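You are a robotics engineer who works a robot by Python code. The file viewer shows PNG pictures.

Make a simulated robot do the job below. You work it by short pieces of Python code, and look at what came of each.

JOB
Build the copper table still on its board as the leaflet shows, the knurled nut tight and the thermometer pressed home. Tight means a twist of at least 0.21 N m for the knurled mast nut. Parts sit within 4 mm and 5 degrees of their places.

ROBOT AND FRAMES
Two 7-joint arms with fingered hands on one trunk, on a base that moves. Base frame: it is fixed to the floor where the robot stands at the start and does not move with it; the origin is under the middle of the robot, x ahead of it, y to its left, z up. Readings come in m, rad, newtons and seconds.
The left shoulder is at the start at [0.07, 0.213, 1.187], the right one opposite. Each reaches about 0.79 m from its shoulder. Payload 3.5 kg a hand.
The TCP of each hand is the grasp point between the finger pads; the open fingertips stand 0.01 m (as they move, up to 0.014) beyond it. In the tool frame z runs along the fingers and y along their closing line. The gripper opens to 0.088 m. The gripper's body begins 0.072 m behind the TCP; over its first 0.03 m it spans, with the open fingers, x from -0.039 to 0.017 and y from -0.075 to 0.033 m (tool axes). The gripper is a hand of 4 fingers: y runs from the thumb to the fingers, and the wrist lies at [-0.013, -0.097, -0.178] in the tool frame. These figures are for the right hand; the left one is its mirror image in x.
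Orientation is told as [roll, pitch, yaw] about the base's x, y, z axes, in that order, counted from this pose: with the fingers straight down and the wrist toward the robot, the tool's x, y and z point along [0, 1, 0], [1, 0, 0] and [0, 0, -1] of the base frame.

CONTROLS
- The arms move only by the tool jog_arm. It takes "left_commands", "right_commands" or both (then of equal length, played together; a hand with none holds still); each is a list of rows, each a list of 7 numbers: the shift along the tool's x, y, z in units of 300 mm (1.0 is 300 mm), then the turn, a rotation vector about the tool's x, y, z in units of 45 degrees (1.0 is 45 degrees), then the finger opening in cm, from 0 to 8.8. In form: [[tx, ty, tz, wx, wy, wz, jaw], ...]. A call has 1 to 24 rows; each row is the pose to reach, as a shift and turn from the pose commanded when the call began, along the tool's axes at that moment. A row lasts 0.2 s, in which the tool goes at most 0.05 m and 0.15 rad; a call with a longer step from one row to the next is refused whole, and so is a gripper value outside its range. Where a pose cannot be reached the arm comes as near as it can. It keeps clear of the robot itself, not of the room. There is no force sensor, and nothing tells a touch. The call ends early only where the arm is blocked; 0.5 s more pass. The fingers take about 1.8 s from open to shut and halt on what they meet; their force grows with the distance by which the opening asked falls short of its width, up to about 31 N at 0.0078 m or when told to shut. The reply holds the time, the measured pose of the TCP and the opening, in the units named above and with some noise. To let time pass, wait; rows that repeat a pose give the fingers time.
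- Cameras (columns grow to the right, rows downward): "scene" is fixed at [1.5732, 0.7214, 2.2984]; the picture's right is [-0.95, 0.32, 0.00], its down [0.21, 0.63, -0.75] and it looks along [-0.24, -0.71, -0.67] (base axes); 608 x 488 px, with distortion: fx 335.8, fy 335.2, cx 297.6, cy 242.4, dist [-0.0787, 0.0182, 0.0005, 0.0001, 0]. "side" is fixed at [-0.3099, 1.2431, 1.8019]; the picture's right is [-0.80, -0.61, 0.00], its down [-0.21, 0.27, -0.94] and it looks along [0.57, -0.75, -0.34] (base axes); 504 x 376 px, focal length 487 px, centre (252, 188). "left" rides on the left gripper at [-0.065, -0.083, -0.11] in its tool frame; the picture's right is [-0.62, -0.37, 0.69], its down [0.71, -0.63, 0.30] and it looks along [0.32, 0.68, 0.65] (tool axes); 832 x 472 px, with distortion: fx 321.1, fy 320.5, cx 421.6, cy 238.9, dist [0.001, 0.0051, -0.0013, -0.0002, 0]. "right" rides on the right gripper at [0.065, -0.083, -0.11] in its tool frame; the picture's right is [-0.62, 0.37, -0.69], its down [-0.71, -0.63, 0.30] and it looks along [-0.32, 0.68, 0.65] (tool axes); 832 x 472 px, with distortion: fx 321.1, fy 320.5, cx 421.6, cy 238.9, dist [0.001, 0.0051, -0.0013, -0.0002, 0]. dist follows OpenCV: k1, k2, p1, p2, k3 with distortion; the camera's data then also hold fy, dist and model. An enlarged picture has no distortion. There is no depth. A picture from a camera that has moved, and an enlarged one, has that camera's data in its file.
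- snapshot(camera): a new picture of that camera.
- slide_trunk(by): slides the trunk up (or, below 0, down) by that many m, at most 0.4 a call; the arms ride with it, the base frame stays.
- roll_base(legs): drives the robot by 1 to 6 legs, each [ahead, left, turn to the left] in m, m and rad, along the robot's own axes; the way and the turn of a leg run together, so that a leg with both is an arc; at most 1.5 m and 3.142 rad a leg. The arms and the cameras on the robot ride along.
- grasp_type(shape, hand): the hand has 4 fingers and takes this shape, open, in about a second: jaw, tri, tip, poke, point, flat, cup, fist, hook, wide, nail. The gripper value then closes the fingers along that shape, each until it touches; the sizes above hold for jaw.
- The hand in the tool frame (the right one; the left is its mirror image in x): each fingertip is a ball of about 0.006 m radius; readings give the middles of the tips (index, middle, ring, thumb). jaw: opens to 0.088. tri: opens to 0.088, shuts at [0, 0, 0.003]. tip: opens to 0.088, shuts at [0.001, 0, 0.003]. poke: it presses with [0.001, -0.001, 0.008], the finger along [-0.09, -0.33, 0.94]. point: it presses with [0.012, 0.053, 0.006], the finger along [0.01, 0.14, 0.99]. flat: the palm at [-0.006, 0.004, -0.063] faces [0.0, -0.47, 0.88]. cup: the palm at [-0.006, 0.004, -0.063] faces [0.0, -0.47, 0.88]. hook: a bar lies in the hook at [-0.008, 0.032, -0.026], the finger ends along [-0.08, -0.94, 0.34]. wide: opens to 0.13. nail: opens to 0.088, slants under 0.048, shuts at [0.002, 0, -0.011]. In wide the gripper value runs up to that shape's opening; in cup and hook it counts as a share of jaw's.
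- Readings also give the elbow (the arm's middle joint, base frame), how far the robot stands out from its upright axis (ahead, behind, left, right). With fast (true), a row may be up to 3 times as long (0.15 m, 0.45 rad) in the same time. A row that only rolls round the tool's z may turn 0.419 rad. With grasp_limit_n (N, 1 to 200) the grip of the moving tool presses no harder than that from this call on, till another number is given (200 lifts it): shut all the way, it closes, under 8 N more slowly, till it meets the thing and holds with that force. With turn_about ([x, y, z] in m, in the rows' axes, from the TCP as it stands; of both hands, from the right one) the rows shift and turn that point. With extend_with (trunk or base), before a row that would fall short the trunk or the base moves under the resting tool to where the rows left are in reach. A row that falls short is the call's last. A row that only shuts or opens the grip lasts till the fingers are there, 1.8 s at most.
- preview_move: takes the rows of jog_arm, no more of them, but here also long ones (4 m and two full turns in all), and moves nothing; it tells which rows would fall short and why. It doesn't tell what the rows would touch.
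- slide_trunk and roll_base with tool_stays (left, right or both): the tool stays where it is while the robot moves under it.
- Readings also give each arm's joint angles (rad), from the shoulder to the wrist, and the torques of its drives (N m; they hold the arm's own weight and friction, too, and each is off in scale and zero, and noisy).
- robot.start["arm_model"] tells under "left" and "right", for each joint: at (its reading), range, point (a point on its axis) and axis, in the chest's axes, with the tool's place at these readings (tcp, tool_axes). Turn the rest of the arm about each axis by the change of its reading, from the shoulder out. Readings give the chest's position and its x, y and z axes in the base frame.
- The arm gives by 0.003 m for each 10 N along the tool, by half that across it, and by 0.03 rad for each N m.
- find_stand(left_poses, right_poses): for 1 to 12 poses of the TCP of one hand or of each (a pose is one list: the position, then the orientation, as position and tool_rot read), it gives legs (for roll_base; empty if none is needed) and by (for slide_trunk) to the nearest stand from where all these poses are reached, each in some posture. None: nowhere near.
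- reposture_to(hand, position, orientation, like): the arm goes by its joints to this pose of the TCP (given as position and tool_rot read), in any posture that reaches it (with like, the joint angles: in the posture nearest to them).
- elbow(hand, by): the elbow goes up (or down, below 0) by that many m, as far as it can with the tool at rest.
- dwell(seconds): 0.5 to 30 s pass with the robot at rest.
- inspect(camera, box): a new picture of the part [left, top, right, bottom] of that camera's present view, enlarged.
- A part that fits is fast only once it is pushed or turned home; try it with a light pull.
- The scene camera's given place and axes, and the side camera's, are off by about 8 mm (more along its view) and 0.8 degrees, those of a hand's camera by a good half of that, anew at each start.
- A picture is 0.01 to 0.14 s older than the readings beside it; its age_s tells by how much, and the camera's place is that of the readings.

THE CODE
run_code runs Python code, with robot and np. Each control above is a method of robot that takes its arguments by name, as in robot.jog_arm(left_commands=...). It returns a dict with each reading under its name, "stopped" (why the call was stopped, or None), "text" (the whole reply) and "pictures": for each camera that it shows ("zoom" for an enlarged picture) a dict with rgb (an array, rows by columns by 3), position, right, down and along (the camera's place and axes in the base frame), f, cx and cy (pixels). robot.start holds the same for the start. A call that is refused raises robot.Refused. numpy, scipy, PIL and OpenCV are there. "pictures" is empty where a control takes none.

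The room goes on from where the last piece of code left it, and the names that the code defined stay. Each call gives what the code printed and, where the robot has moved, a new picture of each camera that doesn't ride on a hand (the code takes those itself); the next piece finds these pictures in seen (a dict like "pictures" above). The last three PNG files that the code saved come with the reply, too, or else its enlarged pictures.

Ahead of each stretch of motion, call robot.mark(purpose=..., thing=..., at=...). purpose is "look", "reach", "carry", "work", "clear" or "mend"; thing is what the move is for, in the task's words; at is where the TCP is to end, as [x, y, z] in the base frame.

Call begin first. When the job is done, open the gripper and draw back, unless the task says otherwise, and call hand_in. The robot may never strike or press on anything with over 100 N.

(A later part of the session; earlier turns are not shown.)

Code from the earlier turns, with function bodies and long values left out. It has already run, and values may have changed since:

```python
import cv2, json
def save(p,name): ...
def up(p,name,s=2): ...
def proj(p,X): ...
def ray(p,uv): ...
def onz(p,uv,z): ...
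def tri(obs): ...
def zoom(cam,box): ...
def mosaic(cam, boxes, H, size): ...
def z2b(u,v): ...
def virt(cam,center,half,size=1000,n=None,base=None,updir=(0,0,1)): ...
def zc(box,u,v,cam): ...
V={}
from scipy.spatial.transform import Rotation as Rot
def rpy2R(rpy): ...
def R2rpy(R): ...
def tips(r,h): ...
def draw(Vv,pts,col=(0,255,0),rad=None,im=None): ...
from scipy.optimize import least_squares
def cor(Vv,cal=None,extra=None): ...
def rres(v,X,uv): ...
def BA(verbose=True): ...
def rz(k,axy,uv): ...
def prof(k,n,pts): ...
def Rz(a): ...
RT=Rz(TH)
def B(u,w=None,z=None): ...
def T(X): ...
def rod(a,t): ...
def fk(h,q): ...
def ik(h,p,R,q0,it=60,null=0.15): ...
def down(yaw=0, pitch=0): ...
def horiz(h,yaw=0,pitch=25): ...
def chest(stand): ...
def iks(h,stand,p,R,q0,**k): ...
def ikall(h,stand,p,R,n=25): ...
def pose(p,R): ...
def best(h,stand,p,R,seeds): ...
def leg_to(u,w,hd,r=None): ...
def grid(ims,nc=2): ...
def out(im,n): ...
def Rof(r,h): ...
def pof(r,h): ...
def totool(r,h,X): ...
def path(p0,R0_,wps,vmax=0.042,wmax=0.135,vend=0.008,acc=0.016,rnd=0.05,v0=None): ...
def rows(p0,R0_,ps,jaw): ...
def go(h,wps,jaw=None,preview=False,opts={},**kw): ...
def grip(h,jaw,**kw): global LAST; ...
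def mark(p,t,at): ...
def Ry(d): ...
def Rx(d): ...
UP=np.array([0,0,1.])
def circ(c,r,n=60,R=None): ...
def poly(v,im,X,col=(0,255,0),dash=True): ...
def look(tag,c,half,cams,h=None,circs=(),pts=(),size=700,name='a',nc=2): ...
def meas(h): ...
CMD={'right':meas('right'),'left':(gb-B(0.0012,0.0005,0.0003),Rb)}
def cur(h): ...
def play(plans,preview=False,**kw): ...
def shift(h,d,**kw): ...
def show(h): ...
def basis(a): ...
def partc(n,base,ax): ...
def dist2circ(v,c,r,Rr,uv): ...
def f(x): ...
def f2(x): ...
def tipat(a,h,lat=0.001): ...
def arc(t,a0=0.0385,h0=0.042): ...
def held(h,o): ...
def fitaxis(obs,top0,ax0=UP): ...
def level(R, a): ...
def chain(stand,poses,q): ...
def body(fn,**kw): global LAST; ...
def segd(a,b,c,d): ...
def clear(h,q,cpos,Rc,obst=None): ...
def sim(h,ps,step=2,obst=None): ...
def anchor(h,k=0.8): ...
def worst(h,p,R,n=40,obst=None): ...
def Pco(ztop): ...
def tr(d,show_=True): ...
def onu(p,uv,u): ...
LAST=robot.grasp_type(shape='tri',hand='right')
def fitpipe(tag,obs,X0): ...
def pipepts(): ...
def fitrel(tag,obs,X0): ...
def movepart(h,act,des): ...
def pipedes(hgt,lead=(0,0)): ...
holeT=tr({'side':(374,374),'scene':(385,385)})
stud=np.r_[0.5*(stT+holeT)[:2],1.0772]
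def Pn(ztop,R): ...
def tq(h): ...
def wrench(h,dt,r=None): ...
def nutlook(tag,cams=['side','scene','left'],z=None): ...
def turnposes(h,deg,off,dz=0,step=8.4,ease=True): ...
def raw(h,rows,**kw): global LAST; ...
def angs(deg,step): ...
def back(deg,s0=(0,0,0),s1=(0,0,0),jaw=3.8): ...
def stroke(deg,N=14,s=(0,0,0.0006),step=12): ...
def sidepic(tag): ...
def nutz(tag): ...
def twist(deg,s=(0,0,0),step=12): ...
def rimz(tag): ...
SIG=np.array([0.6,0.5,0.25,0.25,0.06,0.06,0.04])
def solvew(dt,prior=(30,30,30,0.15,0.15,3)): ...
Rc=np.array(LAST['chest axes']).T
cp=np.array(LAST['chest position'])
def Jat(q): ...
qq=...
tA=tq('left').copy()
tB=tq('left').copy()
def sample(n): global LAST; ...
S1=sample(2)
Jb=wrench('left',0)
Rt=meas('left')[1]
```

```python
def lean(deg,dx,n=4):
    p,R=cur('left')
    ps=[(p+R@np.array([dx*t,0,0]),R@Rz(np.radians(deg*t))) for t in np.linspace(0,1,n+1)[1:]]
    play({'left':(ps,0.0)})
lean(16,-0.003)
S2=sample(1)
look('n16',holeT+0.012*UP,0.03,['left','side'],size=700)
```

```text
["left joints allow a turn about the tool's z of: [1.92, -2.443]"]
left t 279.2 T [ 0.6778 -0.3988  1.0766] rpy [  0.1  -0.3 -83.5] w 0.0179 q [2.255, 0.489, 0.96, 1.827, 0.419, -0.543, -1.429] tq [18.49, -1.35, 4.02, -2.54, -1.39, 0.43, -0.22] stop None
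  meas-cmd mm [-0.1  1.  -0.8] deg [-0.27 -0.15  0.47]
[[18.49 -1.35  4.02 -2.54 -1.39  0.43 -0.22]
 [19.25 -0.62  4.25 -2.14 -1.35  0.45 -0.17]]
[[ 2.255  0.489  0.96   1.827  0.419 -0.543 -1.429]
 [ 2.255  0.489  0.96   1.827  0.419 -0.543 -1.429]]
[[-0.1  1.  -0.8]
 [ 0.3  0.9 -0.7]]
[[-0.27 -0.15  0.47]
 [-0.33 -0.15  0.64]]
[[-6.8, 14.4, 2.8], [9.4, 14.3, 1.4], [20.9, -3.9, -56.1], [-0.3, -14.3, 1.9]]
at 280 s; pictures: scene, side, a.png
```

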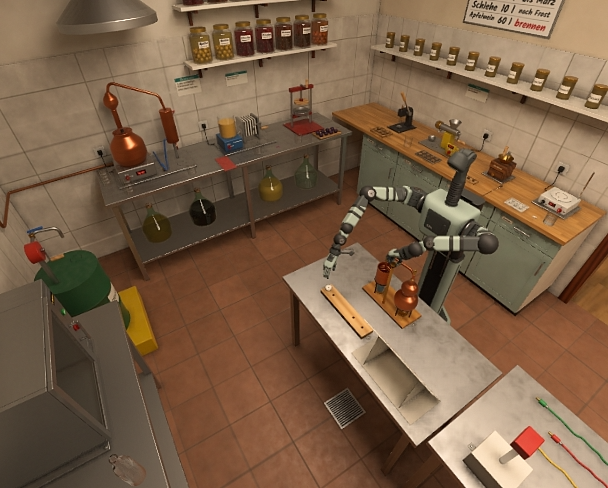

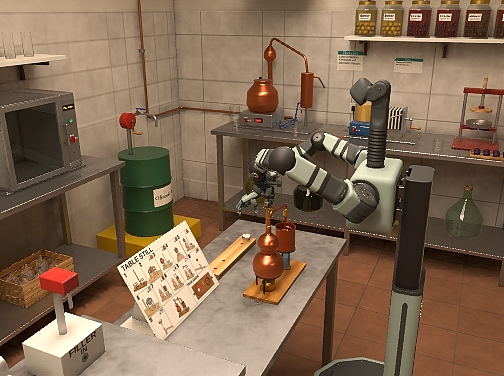

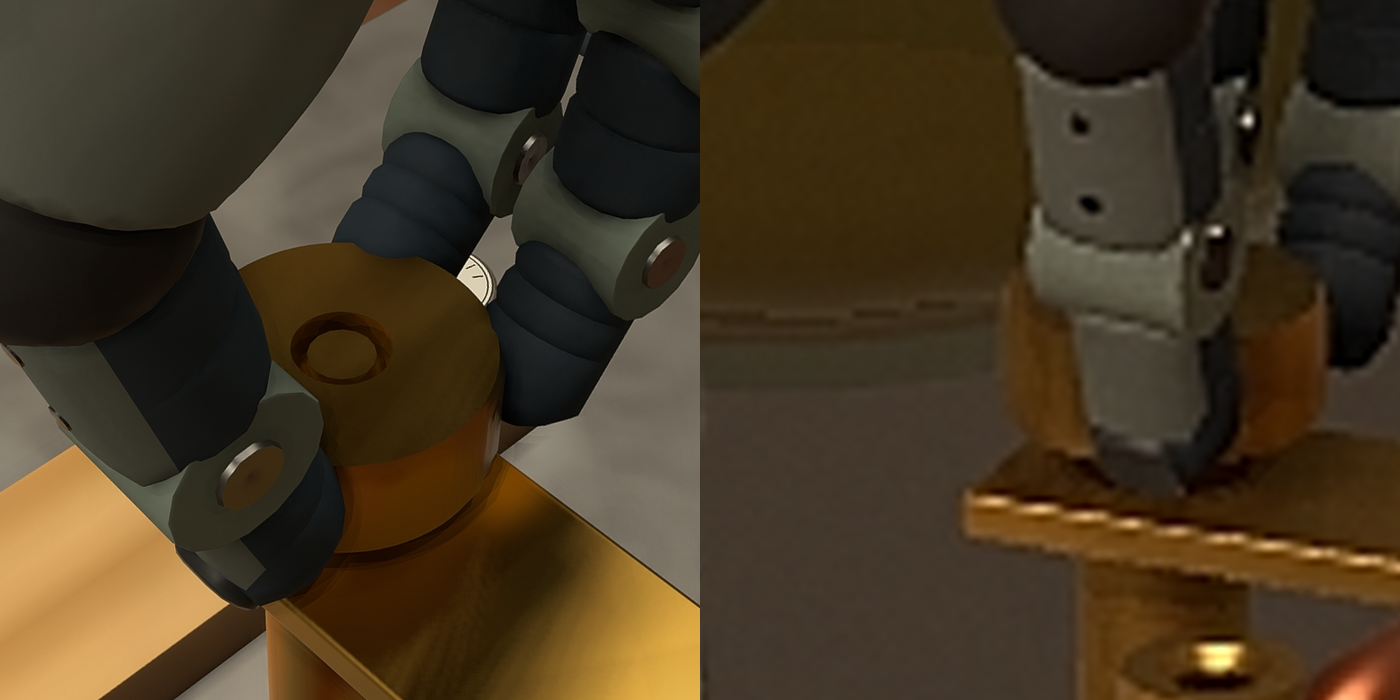

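```python
b80=np.array([18.7,0.05,3.7,-1.15,-0.76,-0.17,0.125])
w=solvew(S2[0]-b80,prior=(30,30,30,0.05,0.05,3)); w=solvew(S2[0]-b80)
print(totool(LAST,'left',np.r_[stud[:2],1.0735]))
```

```text
F,M [ 3.95 -2.77 -0.99  0.    0.01 -0.29] sd [0.39 0.6  0.82 0.05 0.05 0.05]
F,M [ 4.3  -2.92 -1.09  0.02  0.08 -0.33] sd [0.74 0.74 0.85 0.13 0.13 0.08]
[0.00360292 0.00032316 0.00320921]
at 280 s; pictures: none, as the robot has not moved
```

```python
off=totool(LAST,'left',np.r_[stud[:2],1.0735]); off[0]=0.0036; off[1]=0
ps=turnposes('left',-14,off,step=4,ease=False)
play({'left':(ps,0.0)})
S3=sample(1)
look('n17',holeT+0.012*UP,0.03,['left','side'],size=700)
b97=b80+np.array([0.4,0.3,-0.3,0,0.05,-0.05,0])
solvew(S3[0]-b97,prior=(30,30,30,0.05,0.05,3)); solvew(S3[0]-b97)
```

```text
["left joints allow a turn about the tool's z of: [1.745, -2.618]"]
left t 280.9 T [ 0.6767 -0.3974  1.0766] rpy [  0.   -0.2 -97.2] w 0.0167 q [2.241, 0.435, 0.922, 1.723, 0.37, -0.745, -1.627] tq [21.3, 0.31, 4.18, -3.55, -1.58, 0.98, -0.19] stop None
  meas-cmd mm [-1.3  1.5 -0.8] deg [-0.23  0.03  0.77]
[[21.3   0.31  4.18 -3.55 -1.58  0.98 -0.19]
 [21.22  0.26  4.28 -5.16 -1.81  1.71 -0.3 ]]
[[ 2.241  0.435  0.922  1.723  0.37  -0.745 -1.627]
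 [ 2.239  0.431  0.92   1.721  0.372 -0.752 -1.63 ]]
[[-1.3  1.5 -0.8]
 [-4.1  1.7 -0.5]]
[[-0.23  0.03  0.77]
 [-0.08  0.24  0.26]]
[[-6.8, 6.9, 1.5], [4.5, 16.4, 2.6], [20.9, -3.9, -56.1], [1.6, -13.1, 0.7]]
F,M [ 8.1  -3.31  1.43 -0.    0.01 -0.16] sd [0.37 0.57 0.77 0.05 0.05 0.05]
F,M [ 8.36 -3.34  1.31 -0.02  0.06 -0.19] sd [0.73 0.69 0.81 0.13 0.13 0.09]
at 281 s; pictures: scene, side, a.png
```

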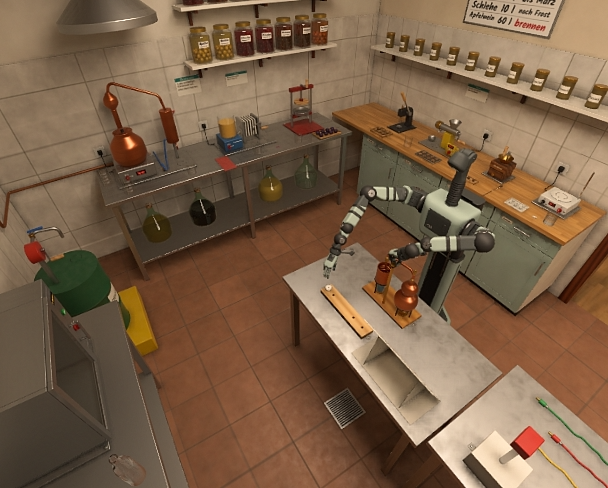

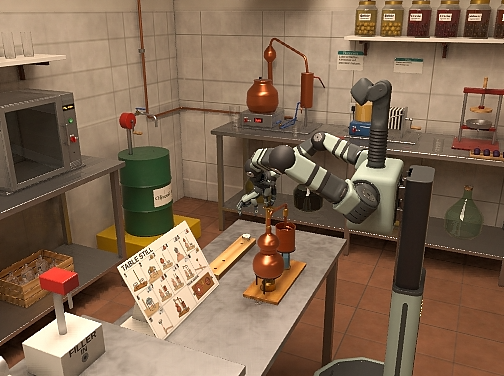

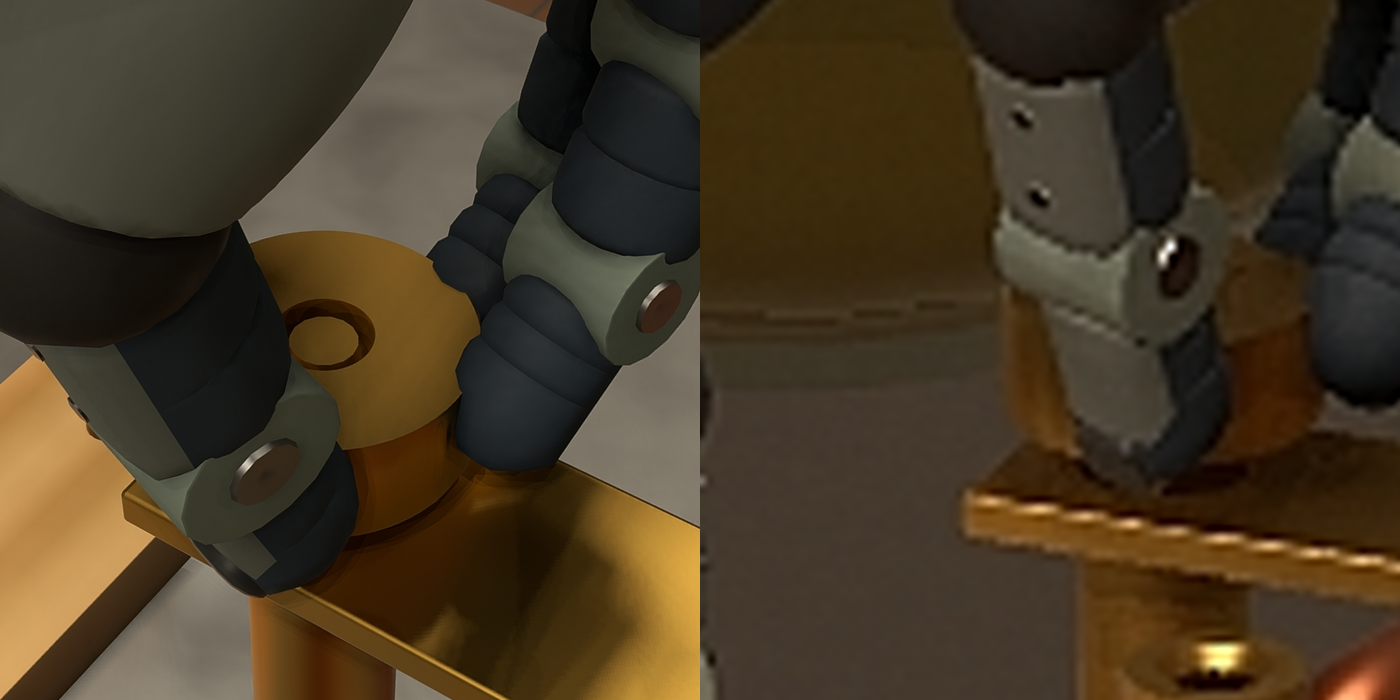

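```python
grip('left',4.0)
S4=sample(1)
for t_ in ([21.3,0.31,4.18,-3.55,-1.58,0.98,-0.19],[21.22,0.26,4.28,-5.16,-1.81,1.71,-0.3]):
    solvew(np.array(t_)-S4[0],prior=(30,30,30,0.05,0.05,3))
look('n18',holeT+0.012*UP,0.03,['left','side'],size=700)
```

```text
left t 282.9 T [ 0.6796 -0.3993  1.077 ] rpy [ -0.1  -0.1 -98.1] w 0.0411 q [2.239, 0.424, 0.92, 1.705, 0.368, -0.763, -1.635] tq [19.56, 0.58, 3.25, -2.05, -0.61, 0.04, 0.08] stop None
[[-6.9, 25.1, 3.4], [6.7, 26.3, 2.8], [20.1, -6.2, -46.7], [-0.2, -26.7, 1.9]]
[[19.56  0.58  3.25 -2.05 -0.61  0.04  0.08]
 [19.07  0.54  3.23 -1.26 -0.65  0.07  0.15]]
[[ 2.239  0.424  0.92   1.705  0.368 -0.763 -1.635]
 [ 2.239  0.424  0.92   1.705  0.368 -0.763 -1.635]]
[[ 1.6 -0.3 -0.4]
 [ 1.9 -0.1 -0.5]]
[[-0.11  0.07 -0.09]
 [-0.11  0.07  0.03]]
[[-8.0, 26.1, 3.3], [6.7, 26.3, 2.8], [20.1, -6.2, -46.7], [-0.2, -26.7, 1.9]]
F,M [ 5.05 -3.13  1.54 -0.01  0.   -0.21] sd [0.37 0.56 0.76 0.05 0.05 0.05]
F,M [ 8.74 -4.13  1.54 -0.01  0.02 -0.22] sd [0.37 0.56 0.76 0.05 0.05 0.05]
at 283 s; pictures: scene, side, a.png
```

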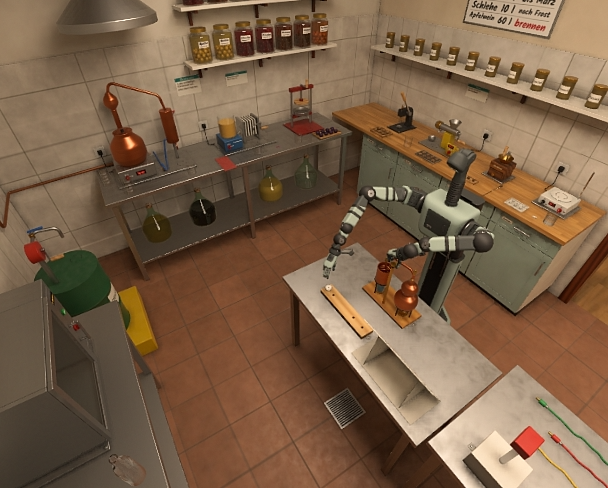

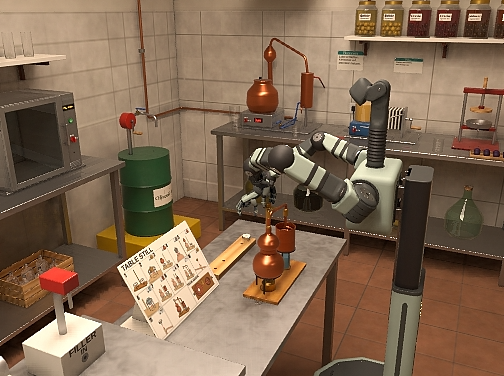

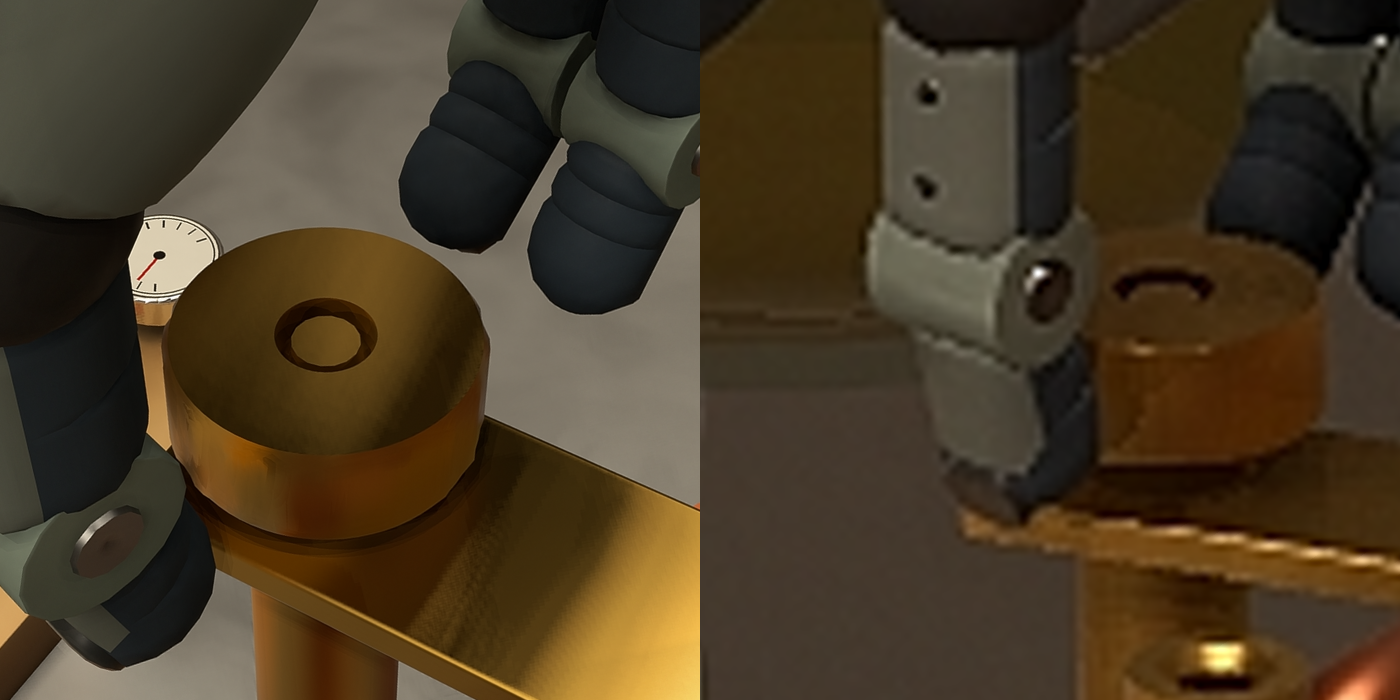

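```python
Vn18=V['n18','left']
stroke(40,N=22,s=(0,0,0),step=7)
S5=sample(1)
b138=np.array([20.6,1.9,2.3,-2.0,-0.45,0.0,0.12])
solvew(S5[0]-b138,prior=(30,30,30,0.05,0.05,3))
look('n19',holeT+0.012*UP,0.03,['left','side'],size=700)
```

```text
left t 285.9 T [ 0.6811 -0.399   1.0749] rpy [  -0.1   -0.1 -137.7] w 0.019 q [2.225, 0.15, 0.735, 1.389, 0.19, -1.302, -2.128] tq [20.77, 0.6, 3.22, -2.16, -0.84, -0.41, 0.02] stop None
  meas-cmd mm [ 3.1 -0.1 -2.5] deg [0.   0.08 0.27]
[[20.77  0.6   3.22 -2.16 -0.84 -0.41  0.02]
 [20.54  1.78  3.44 -2.11 -0.79 -0.15  0.01]]
[[ 2.225  0.15   0.735  1.389  0.19  -1.302 -2.128]
 [ 2.225  0.152  0.735  1.389  0.19  -1.3   -2.126]]
[[ 3.1 -0.1 -2.5]
 [ 2.9  0.2 -2.6]]
[[ 0.    0.08  0.27]
 [-0.03  0.12  0.38]]
[[-7.7, 13.1, 1.4], [9.1, 14.2, 2.0], [21.0, -3.5, -55.3], [-6.2, -14.8, 1.2]]
F,M [-0.86 -1.35  1.95  0.    0.01 -0.16] sd [0.44 0.49 0.67 0.05 0.05 0.05]
at 286 s; pictures: scene, side, a.png
```

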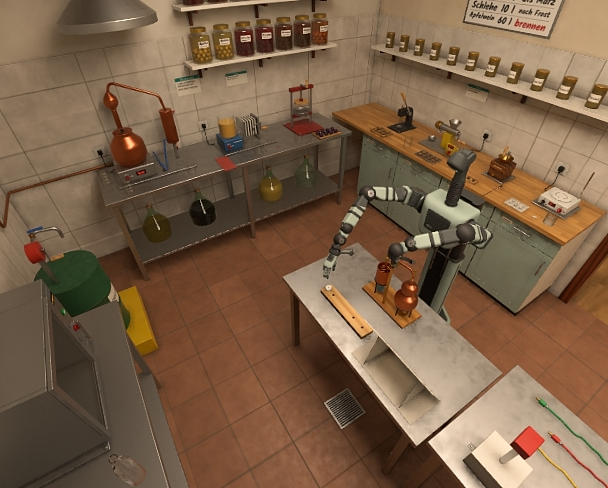

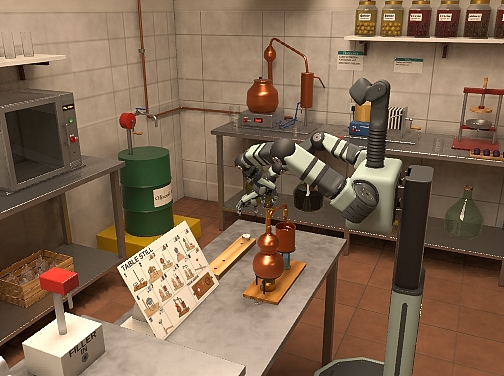

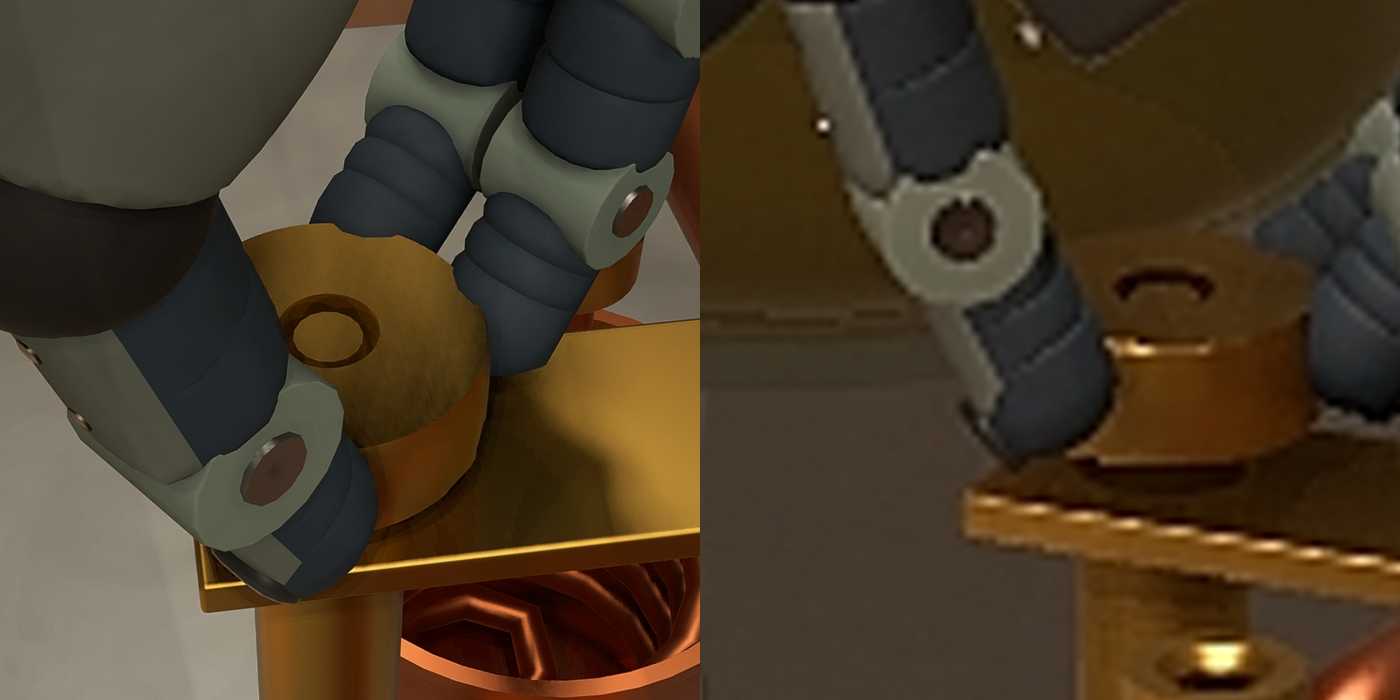

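```python
def lean(deg,dx,n=4,**kw):
    p,R=cur('left')
    ps=[(p+R@np.array([dx*t,0,0]),R@Rz(np.radians(deg*t))) for t in np.linspace(0,1,n+1)[1:]]
    play({'left':(ps,0.0)},**kw)
lean(16,-0.002,grasp_limit_n=200)
S6=sample(1)
b154=np.array([20.9,2.7,1.9,-2.3,-0.37,-0.02,0.12])
solvew(S6[0]-b154,prior=(30,30,30,0.05,0.05,3))
print(totool(LAST,'left',np.r_[stud[:2],1.0735]))
look('n20',holeT+0.012*UP,0.03,['left','side'],size=700)
```

```text
["left joints allow a turn about the tool's z of: [0.873, -3.665]"]
left t 287.7 T [ 0.6777 -0.3893  1.0763] rpy [  -0.1   -0.1 -153.9] w 0.0148 q [2.231, 0.033, 0.628, 1.295, 0.075, -1.48, -2.297] tq [22.69, -1.11, 5.02, -3.29, -1.91, 0.65, -0.27] stop None
  meas-cmd mm [ 1.1  8.1 -1.1] deg [0.08 0.1  0.05]
[[22.69 -1.11  5.02 -3.29 -1.91  0.65 -0.27]
 [22.54 -1.73  5.84 -3.48 -1.95  1.38 -0.17]]
[[ 2.231  0.033  0.628  1.295  0.075 -1.48  -2.297]
 [ 2.227  0.031  0.628  1.292  0.075 -1.485 -2.297]]
[[ 1.1  8.1 -1.1]
 [ 0.4  7.  -1.6]]
[[0.08 0.1  0.05]
 [0.08 0.49 0.16]]
[[-6.4, 0.7, -1.8], [8.3, 16.1, 2.9], [21.0, -3.5, -55.3], [-4.3, -9.2, 0.0]]
F,M [  1.27 -12.19   2.21   0.02   0.    -0.08] sd [0.48 0.51 0.68 0.05 0.05 0.06]
[ 0.00965652 -0.00063342  0.00224737]
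at 288 s; pictures: scene, side, a.png
```

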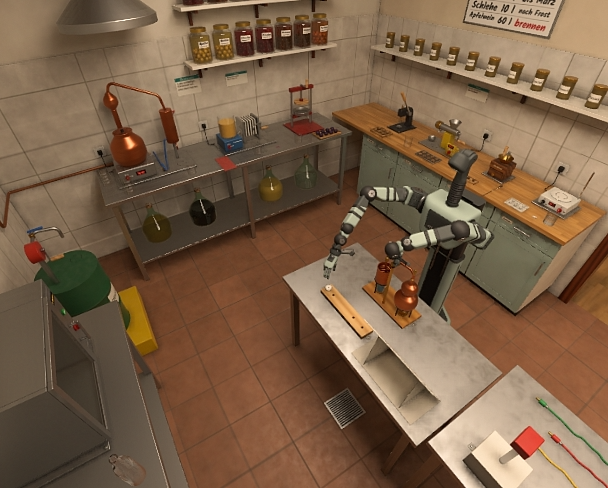

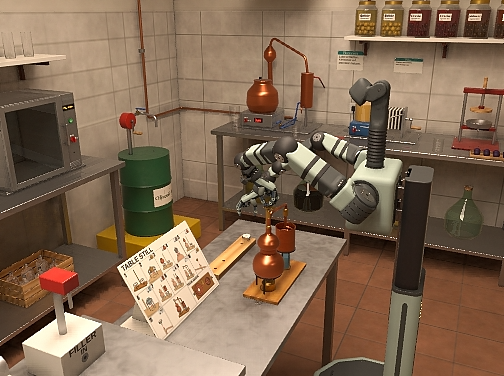

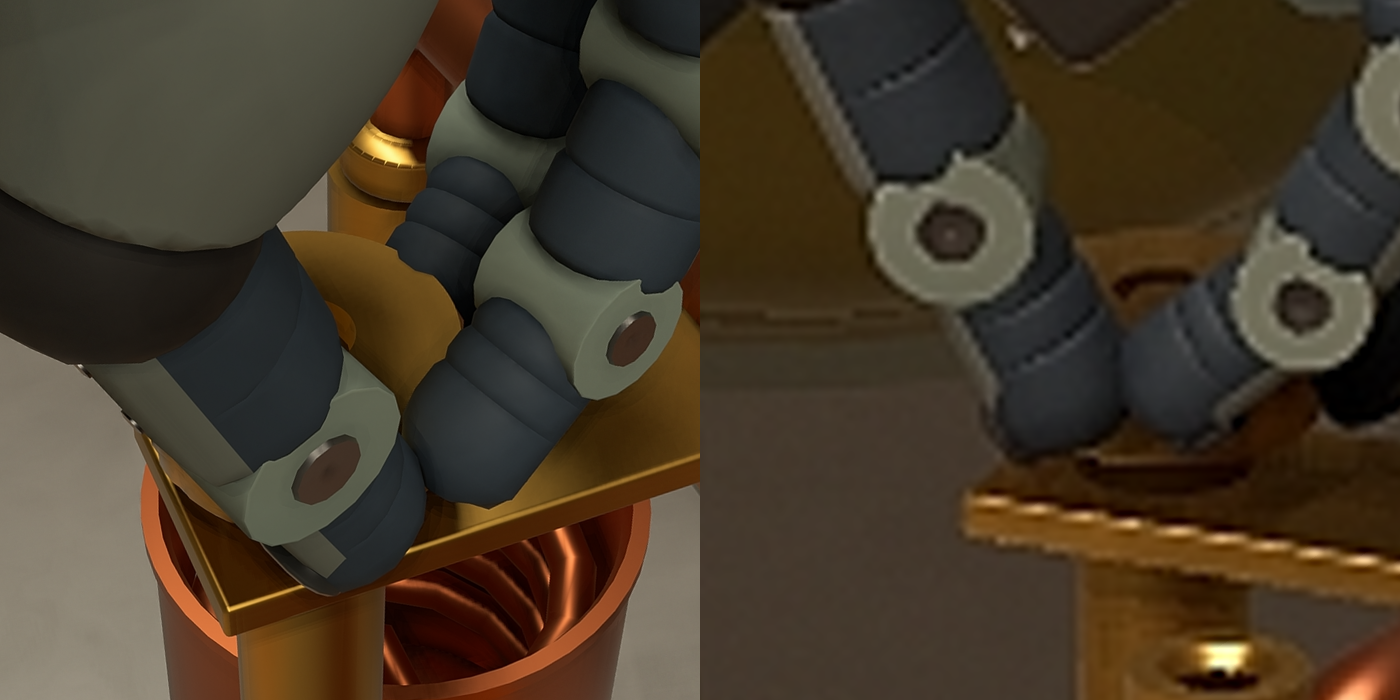

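```python
grip('left',4.0)
print('meas-cmd',T(meas('left')[0]-CMD['left'][0]), totool(LAST,'left',np.r_[stud[:2],1.0735]))
look('n21',holeT+0.012*UP,0.03,['left','side'],size=700)
ims=[]
for k in ['n14','n18','n21']:
    v=V[k,'left']; c=proj(cor(v),np.r_[stud[:2],1.0785])[0]
    x,y=int(c[0]),int(c[1]); im=v['rgb'][y-75:y+75,x-75:x+75].astype(np.float32)
    im=(255*(im/im.max())**0.7).astype(np.uint8); ims.append(cv2.resize(im,None,fx=4,fy=4,interpolation=cv2.INTER_CUBIC))
out(np.hstack(ims),'b')
```

```text
left t 289.9 T [ 0.6783 -0.3974  1.0761] rpy [  -0.1    0.1 -153.9] w 0.0407 q [2.227, 0.028, 0.637, 1.288, 0.073, -1.478, -2.292] tq [20.55, 2.91, 2.01, -3.01, -0.28, -0.04, 0.17] stop None
[[-6.8, 24.9, 2.6], [7.2, 26.0, 3.6], [21.3, -5.8, -46.8], [0.3, -26.5, 3.2]]
meas-cmd [ 0.00169122 -0.0000109  -0.00131068] [ 0.00274591 -0.00256681  0.00259982]
at 290 s; pictures: scene, side, a.png, b.png
```

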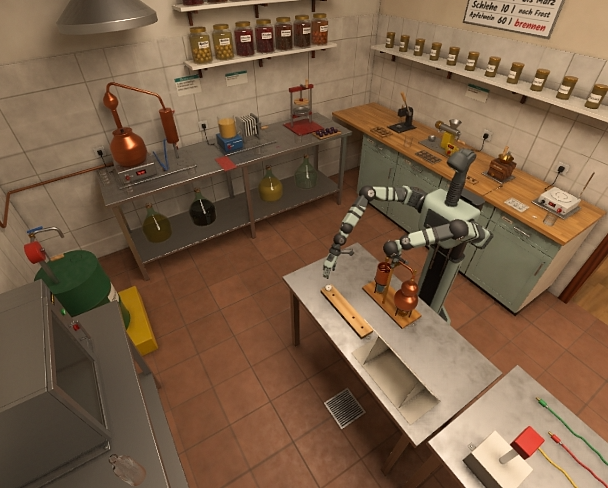

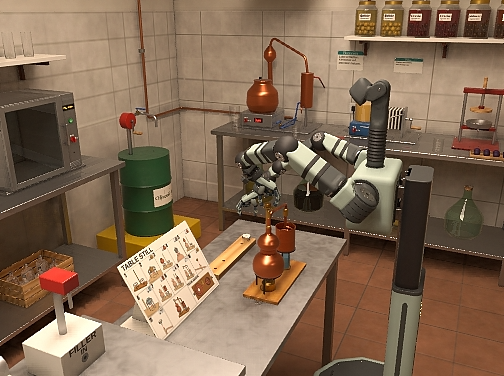

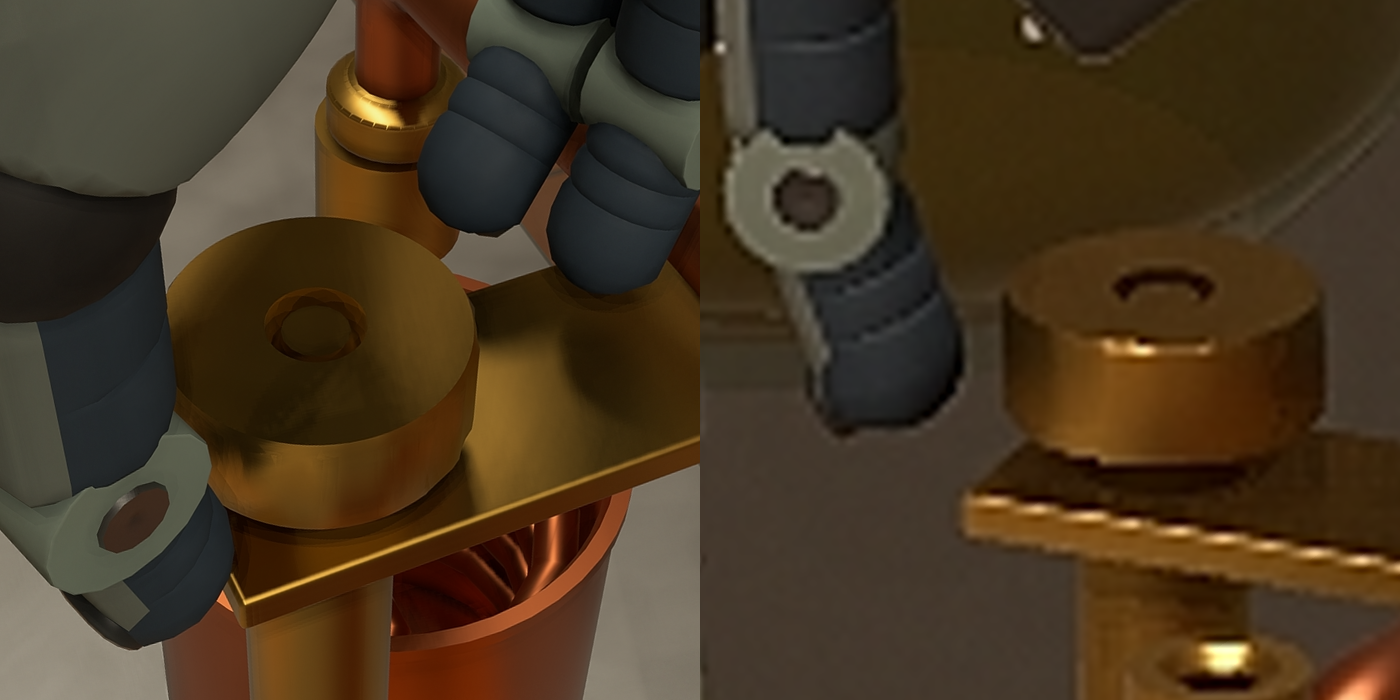

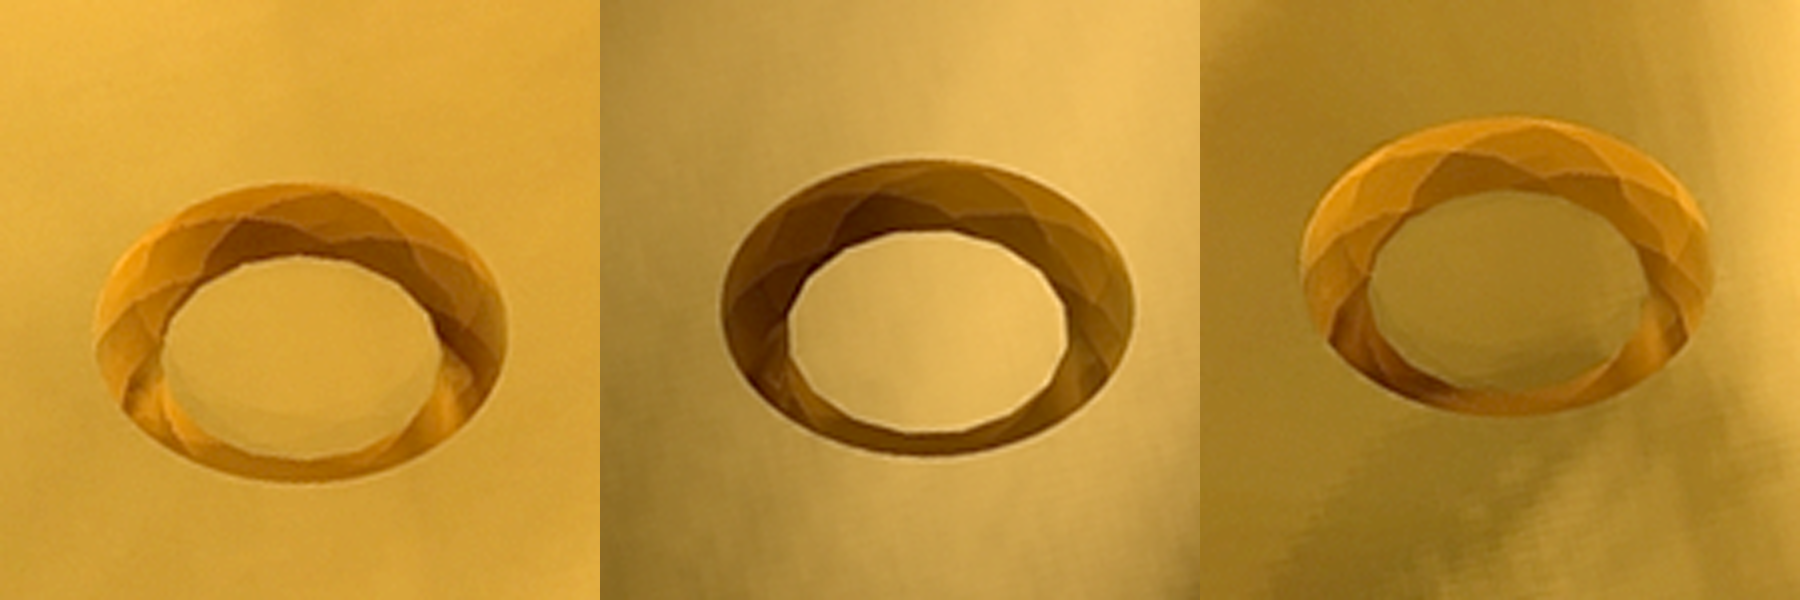

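```python
def topview(k,z=1.0785,px=0.00006,N=500,v=None):
    v=v or V[k,'left']; c=cor(v)
    a=(np.arange(N)-N/2)*px; W_,U_=np.meshgrid(-a,-a)
    X=np.r_[stud[:2],z]+np.c_[U_.ravel(),W_.ravel(),0*U_.ravel()]@RT.T
    uv=proj(c,X).astype(np.float32)
    return cv2.remap(v['rgb'],uv[:,0].reshape(N,N),uv[:,1].reshape(N,N),cv2.INTER_CUBIC)
def hp(im):
    g=np.log(im.astype(np.float32).sum(2)+10); h=cv2.GaussianBlur(g,(0,0),1.0)-cv2.GaussianBlur(g,(0,0),6)
    return np.clip(128+h*4000,0,255).astype(np.uint8)
ks=['n11','n14','n15','n16','n17','n18','n19','n21']
ims=[]
for k in ks:
    im=cv2.cvtColor(hp(topview(k)),cv2.COLOR_GRAY2RGB); cv2.putText(im,k,(5,25),0,0.8,(255,0,0),2); ims.append(im)
out(grid(ims,4)[:, :],'a')
```

```text
at 290 s; pictures: a.png
```

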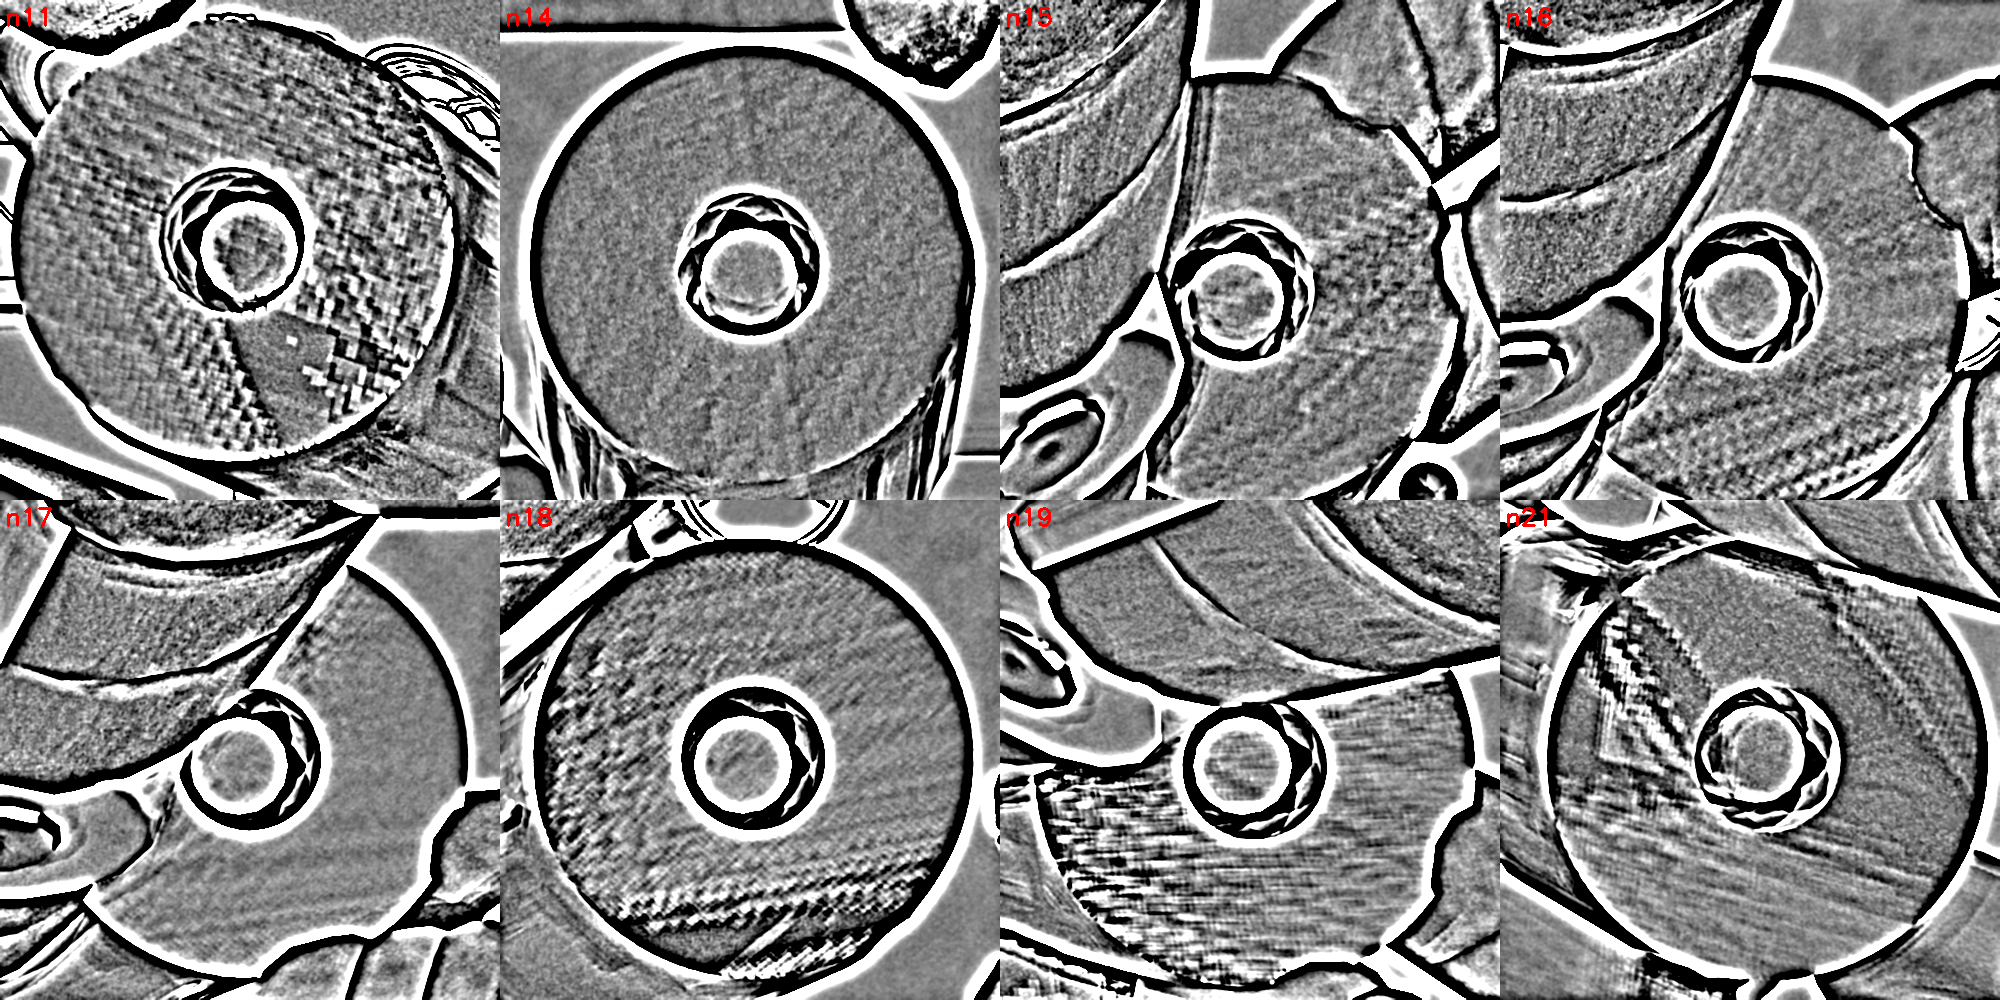

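```python
from scipy.ndimage import map_coordinates
def depthfit(k,v=None,vis=None):
    v=v or V[k,'left']; c=cor(v); px=0.00002; N=700
    im=topview(k,px=px,N=N,v=v).astype(np.float32); 
    ch=im[...,2]/(im[...,0]+5); g=np.log(im.sum(2)+10)
    cen=np.array([N/2,N/2])
    def edges(cen,r0,dr):
        o=[]
        for a in np.linspace(0,2*np.pi,120,endpoint=False):
            rr=np.arange(r0-dr,r0+dr,0.5); xs=cen[0]+rr*np.cos(a); ys=cen[1]+rr*np.sin(a)
            pr=map_coordinates(cv2.GaussianBlur(feat,(0,0),2) if False else feat,[ys,xs],order=1); d=np.gradient(pr)*sg
            i=int(d.argmax()); w=np.clip(d[max(0,i-12):i+13]-0.4*d[i],0,None); ri=(w*rr[max(0,i-12):i+13]).sum()/w.sum()
            o.append((cen[0]+ri*np.cos(a),cen[1]+ri*np.sin(a)))
        return np.array(o)
    def cfit(E,c0,r0):
        s=least_squares(lambda x:np.hypot(*(E-x[:2]).T)-x[2],np.r_[c0,r0],loss='cauchy',f_scale=1.5); return s.x,np.median(np.abs(s.fun))
    feat=cv2.GaussianBlur(ch,(0,0),2)
    # start from the darkest/most orange ring
    best_=None
    for dx in range(-90,91,6):
        for dy in range(-90,91,6):
            a=np.linspace(0,2*np.pi,48,endpoint=False)
            f=lambda r: map_coordinates(feat,[cen[1]+dy+r*np.sin(a),cen[0]+dx+r*np.cos(a)],order=1)
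            sc=np.mean(f(226)-f(204))
            if best_ is None or sc>best_[0]: best_=(sc,dx,dy)
    c0=cen+best_[1:]; sg=1
    for _ in range(2): x,e=cfit(edges(c0,215,18),c0,215); c0=x[:2]
    d=T(c['position']-np.r_[stud[:2],1.0785]); hd=np.linalg.norm(d[:2]); dirn=np.array([-d[1],-d[0]])/hd
    c1=c0+dirn*55; sg=-1
    for _ in range(3): y,e2=cfit(edges(c1,143,16),c1,143); c1=y[:2]
    off=(c1-c0)*px; al=off@dirn; ac=off@np.array([-dirn[1],dirn[0]])
    print(k,'r',round(x[2]*px*1000,3),round(y[2]*px*1000,3),'res',round(e,1),round(e2,1),'depth mm',round(al*d[2]/hd*1000,3),'across',round(ac*1000,3))
    o=(255*(im/im.max())**0.7).astype(np.uint8).copy()
    for z in (x,y): cv2.circle(o,(int(z[0]*16),int(z[1]*16)),int(z[2]*16),(0,255,0),1,cv2.LINE_AA,4)
    return cv2.resize(o,(490,490))
out(grid([depthfit(k) for k in ks],4),'a')
```

```text
n11 r 4.357 2.918 res 0.4 0.7 depth mm 1.238 across -0.007
n14 r 4.296 2.887 res 0.6 0.9 depth mm 0.777 across 0.001
n15 r 4.247 2.957 res 6.7 6.1 depth mm 1.18 across 0.119
code130:12: RuntimeWarning: invalid value encountered in scalar divide
  i=int(d.argmax()); w=np.clip(d[max(0,i-12):i+13]-0.4*d[i],0,None); ri=(w*rr[max(0,i-12):i+13]).sum()/w.sum()
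Traceback (most recent call last):
  File "code130", line 36, in <module>
    out(grid([depthfit(k) for k in ks],4),'a')
              ~~~~~~~~^^^
  File "code130", line 30, in depthfit
    for _ in range(3): y,e2=cfit(edges(c1,143,16),c1,143); c1=y[:2]
                            ~~~~^^^^^^^^^^^^^^^^^^^^^^^^^
  File "code130", line 16, in cfit
    s=least_squares(lambda x:np.hypot(*(E-x[:2]).T)-x[2],np.r_[c0,r0],loss='cauchy',f_scale=1.5); return s.x,np.median(np.abs(s.fun))
ValueError: Residuals are not finite in the initial point.
at 290 s; pictures: none, as the robot has not moved
```

```python
def depthfit(k,v=None,arc=None):
    v=v or V[k,'left']; c=cor(v); px=0.00002; N=700
    im=topview(k,px=px,N=N,v=v).astype(np.float32)
    L=np.log(cv2.GaussianBlur(im,(0,0),2.5)+8); F=np.dstack([L[...,0]*0.7,(L[...,1]-L[...,0])*3,(L[...,2]-L[...,0])*1.5])
    a=np.linspace(0,2*np.pi,144,endpoint=False)
    def samp(cen,r): 
        r=np.atleast_1d(r); xs=cen[0]+np.outer(np.cos(a),r); ys=cen[1]+np.outer(np.sin(a),r)
        return np.stack([map_coordinates(F[...,i],[ys,xs],order=1) for i in range(3)],-1)
    def score(cen,r):
        s=samp(cen,[r-5,r+5]); return np.mean(np.sqrt(np.linalg.norm(s[:,1]-s[:,0],axis=1)))
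    def refine(c0,r0):
        for _ in range(3):
            rr=np.arange(r0-11,r0+11,0.5); d=np.linalg.norm(np.gradient(samp(c0,rr),axis=1),axis=2)
            w=np.clip(d-0.5*d.max(1,keepdims=True),0,None); ri=(w*rr).sum(1)/w.sum(1); E=c0+np.c_[np.cos(a),np.sin(a)]*ri[:,None]
            s=least_squares(lambda x:np.r_[np.hypot(*(E-x[:2]).T)-x[2],(x[2]-r0)*0.5],np.r_[c0,r0],loss='cauchy',f_scale=1.0); c0=s.x[:2]
        return s.x,np.median(np.abs(s.fun))
    cen=np.array([N/2,N/2])
    b=max((score(cen+[dx,dy],216),dx,dy) for dx in range(-130,131,5) for dy in range(-130,131,5))
    x,e=refine(cen+b[1:],216); c0=x[:2]
    d=T(c['position']-np.r_[stud[:2],1.0785]); hd=np.linalg.norm(d[:2]); dirn=np.array([-d[1],-d[0]])/hd
    b=max((score(c0+dirn*t,145),t) for t in range(15,75,2)); y,e2=refine(c0+dirn*b[1],145)
    off=(y[:2]-c0)*px; al=off@dirn; ac=off@np.array([-dirn[1],dirn[0]])
    print(k,'r',round(x[2]*px*1000,3),round(y[2]*px*1000,3),'res',round(e,1),round(e2,1),'depth mm',round(al*d[2]/hd*1000,3),'across',round(ac*1000,3))
    o=(255*(im/im.max())**0.7).astype(np.uint8).copy()
    for z in (x,y): cv2.circle(o,(int(z[0]*16),int(z[1]*16)),int(z[2]*16),(0,255,0),1,cv2.LINE_AA,4)
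    return cv2.resize(o,(490,490))
out(grid([depthfit(k) for k in ks],4),'a')
```

```text
n11 r 4.33 2.943 res 0.5 0.7 depth mm 1.242 across -0.01
n14 r 4.281 2.906 res 0.5 0.8 depth mm 0.769 across -0.002
n15 r 4.272 2.899 res 0.6 0.8 depth mm 0.736 across 0.012
n16 r 4.261 2.903 res 0.5 0.7 depth mm 0.727 across 0.016
n17 r 4.263 2.943 res 0.4 0.9 depth mm 0.754 across 0.017
n18 r 4.285 2.952 res 0.3 0.7 depth mm 0.75 across 0.008
n19 r 4.3 2.949 res 0.4 0.7 depth mm 0.762 across 0.016
n21 r 4.292 2.921 res 1.0 0.8 depth mm 0.741 across 0.025
at 290 s; pictures: a.png
```

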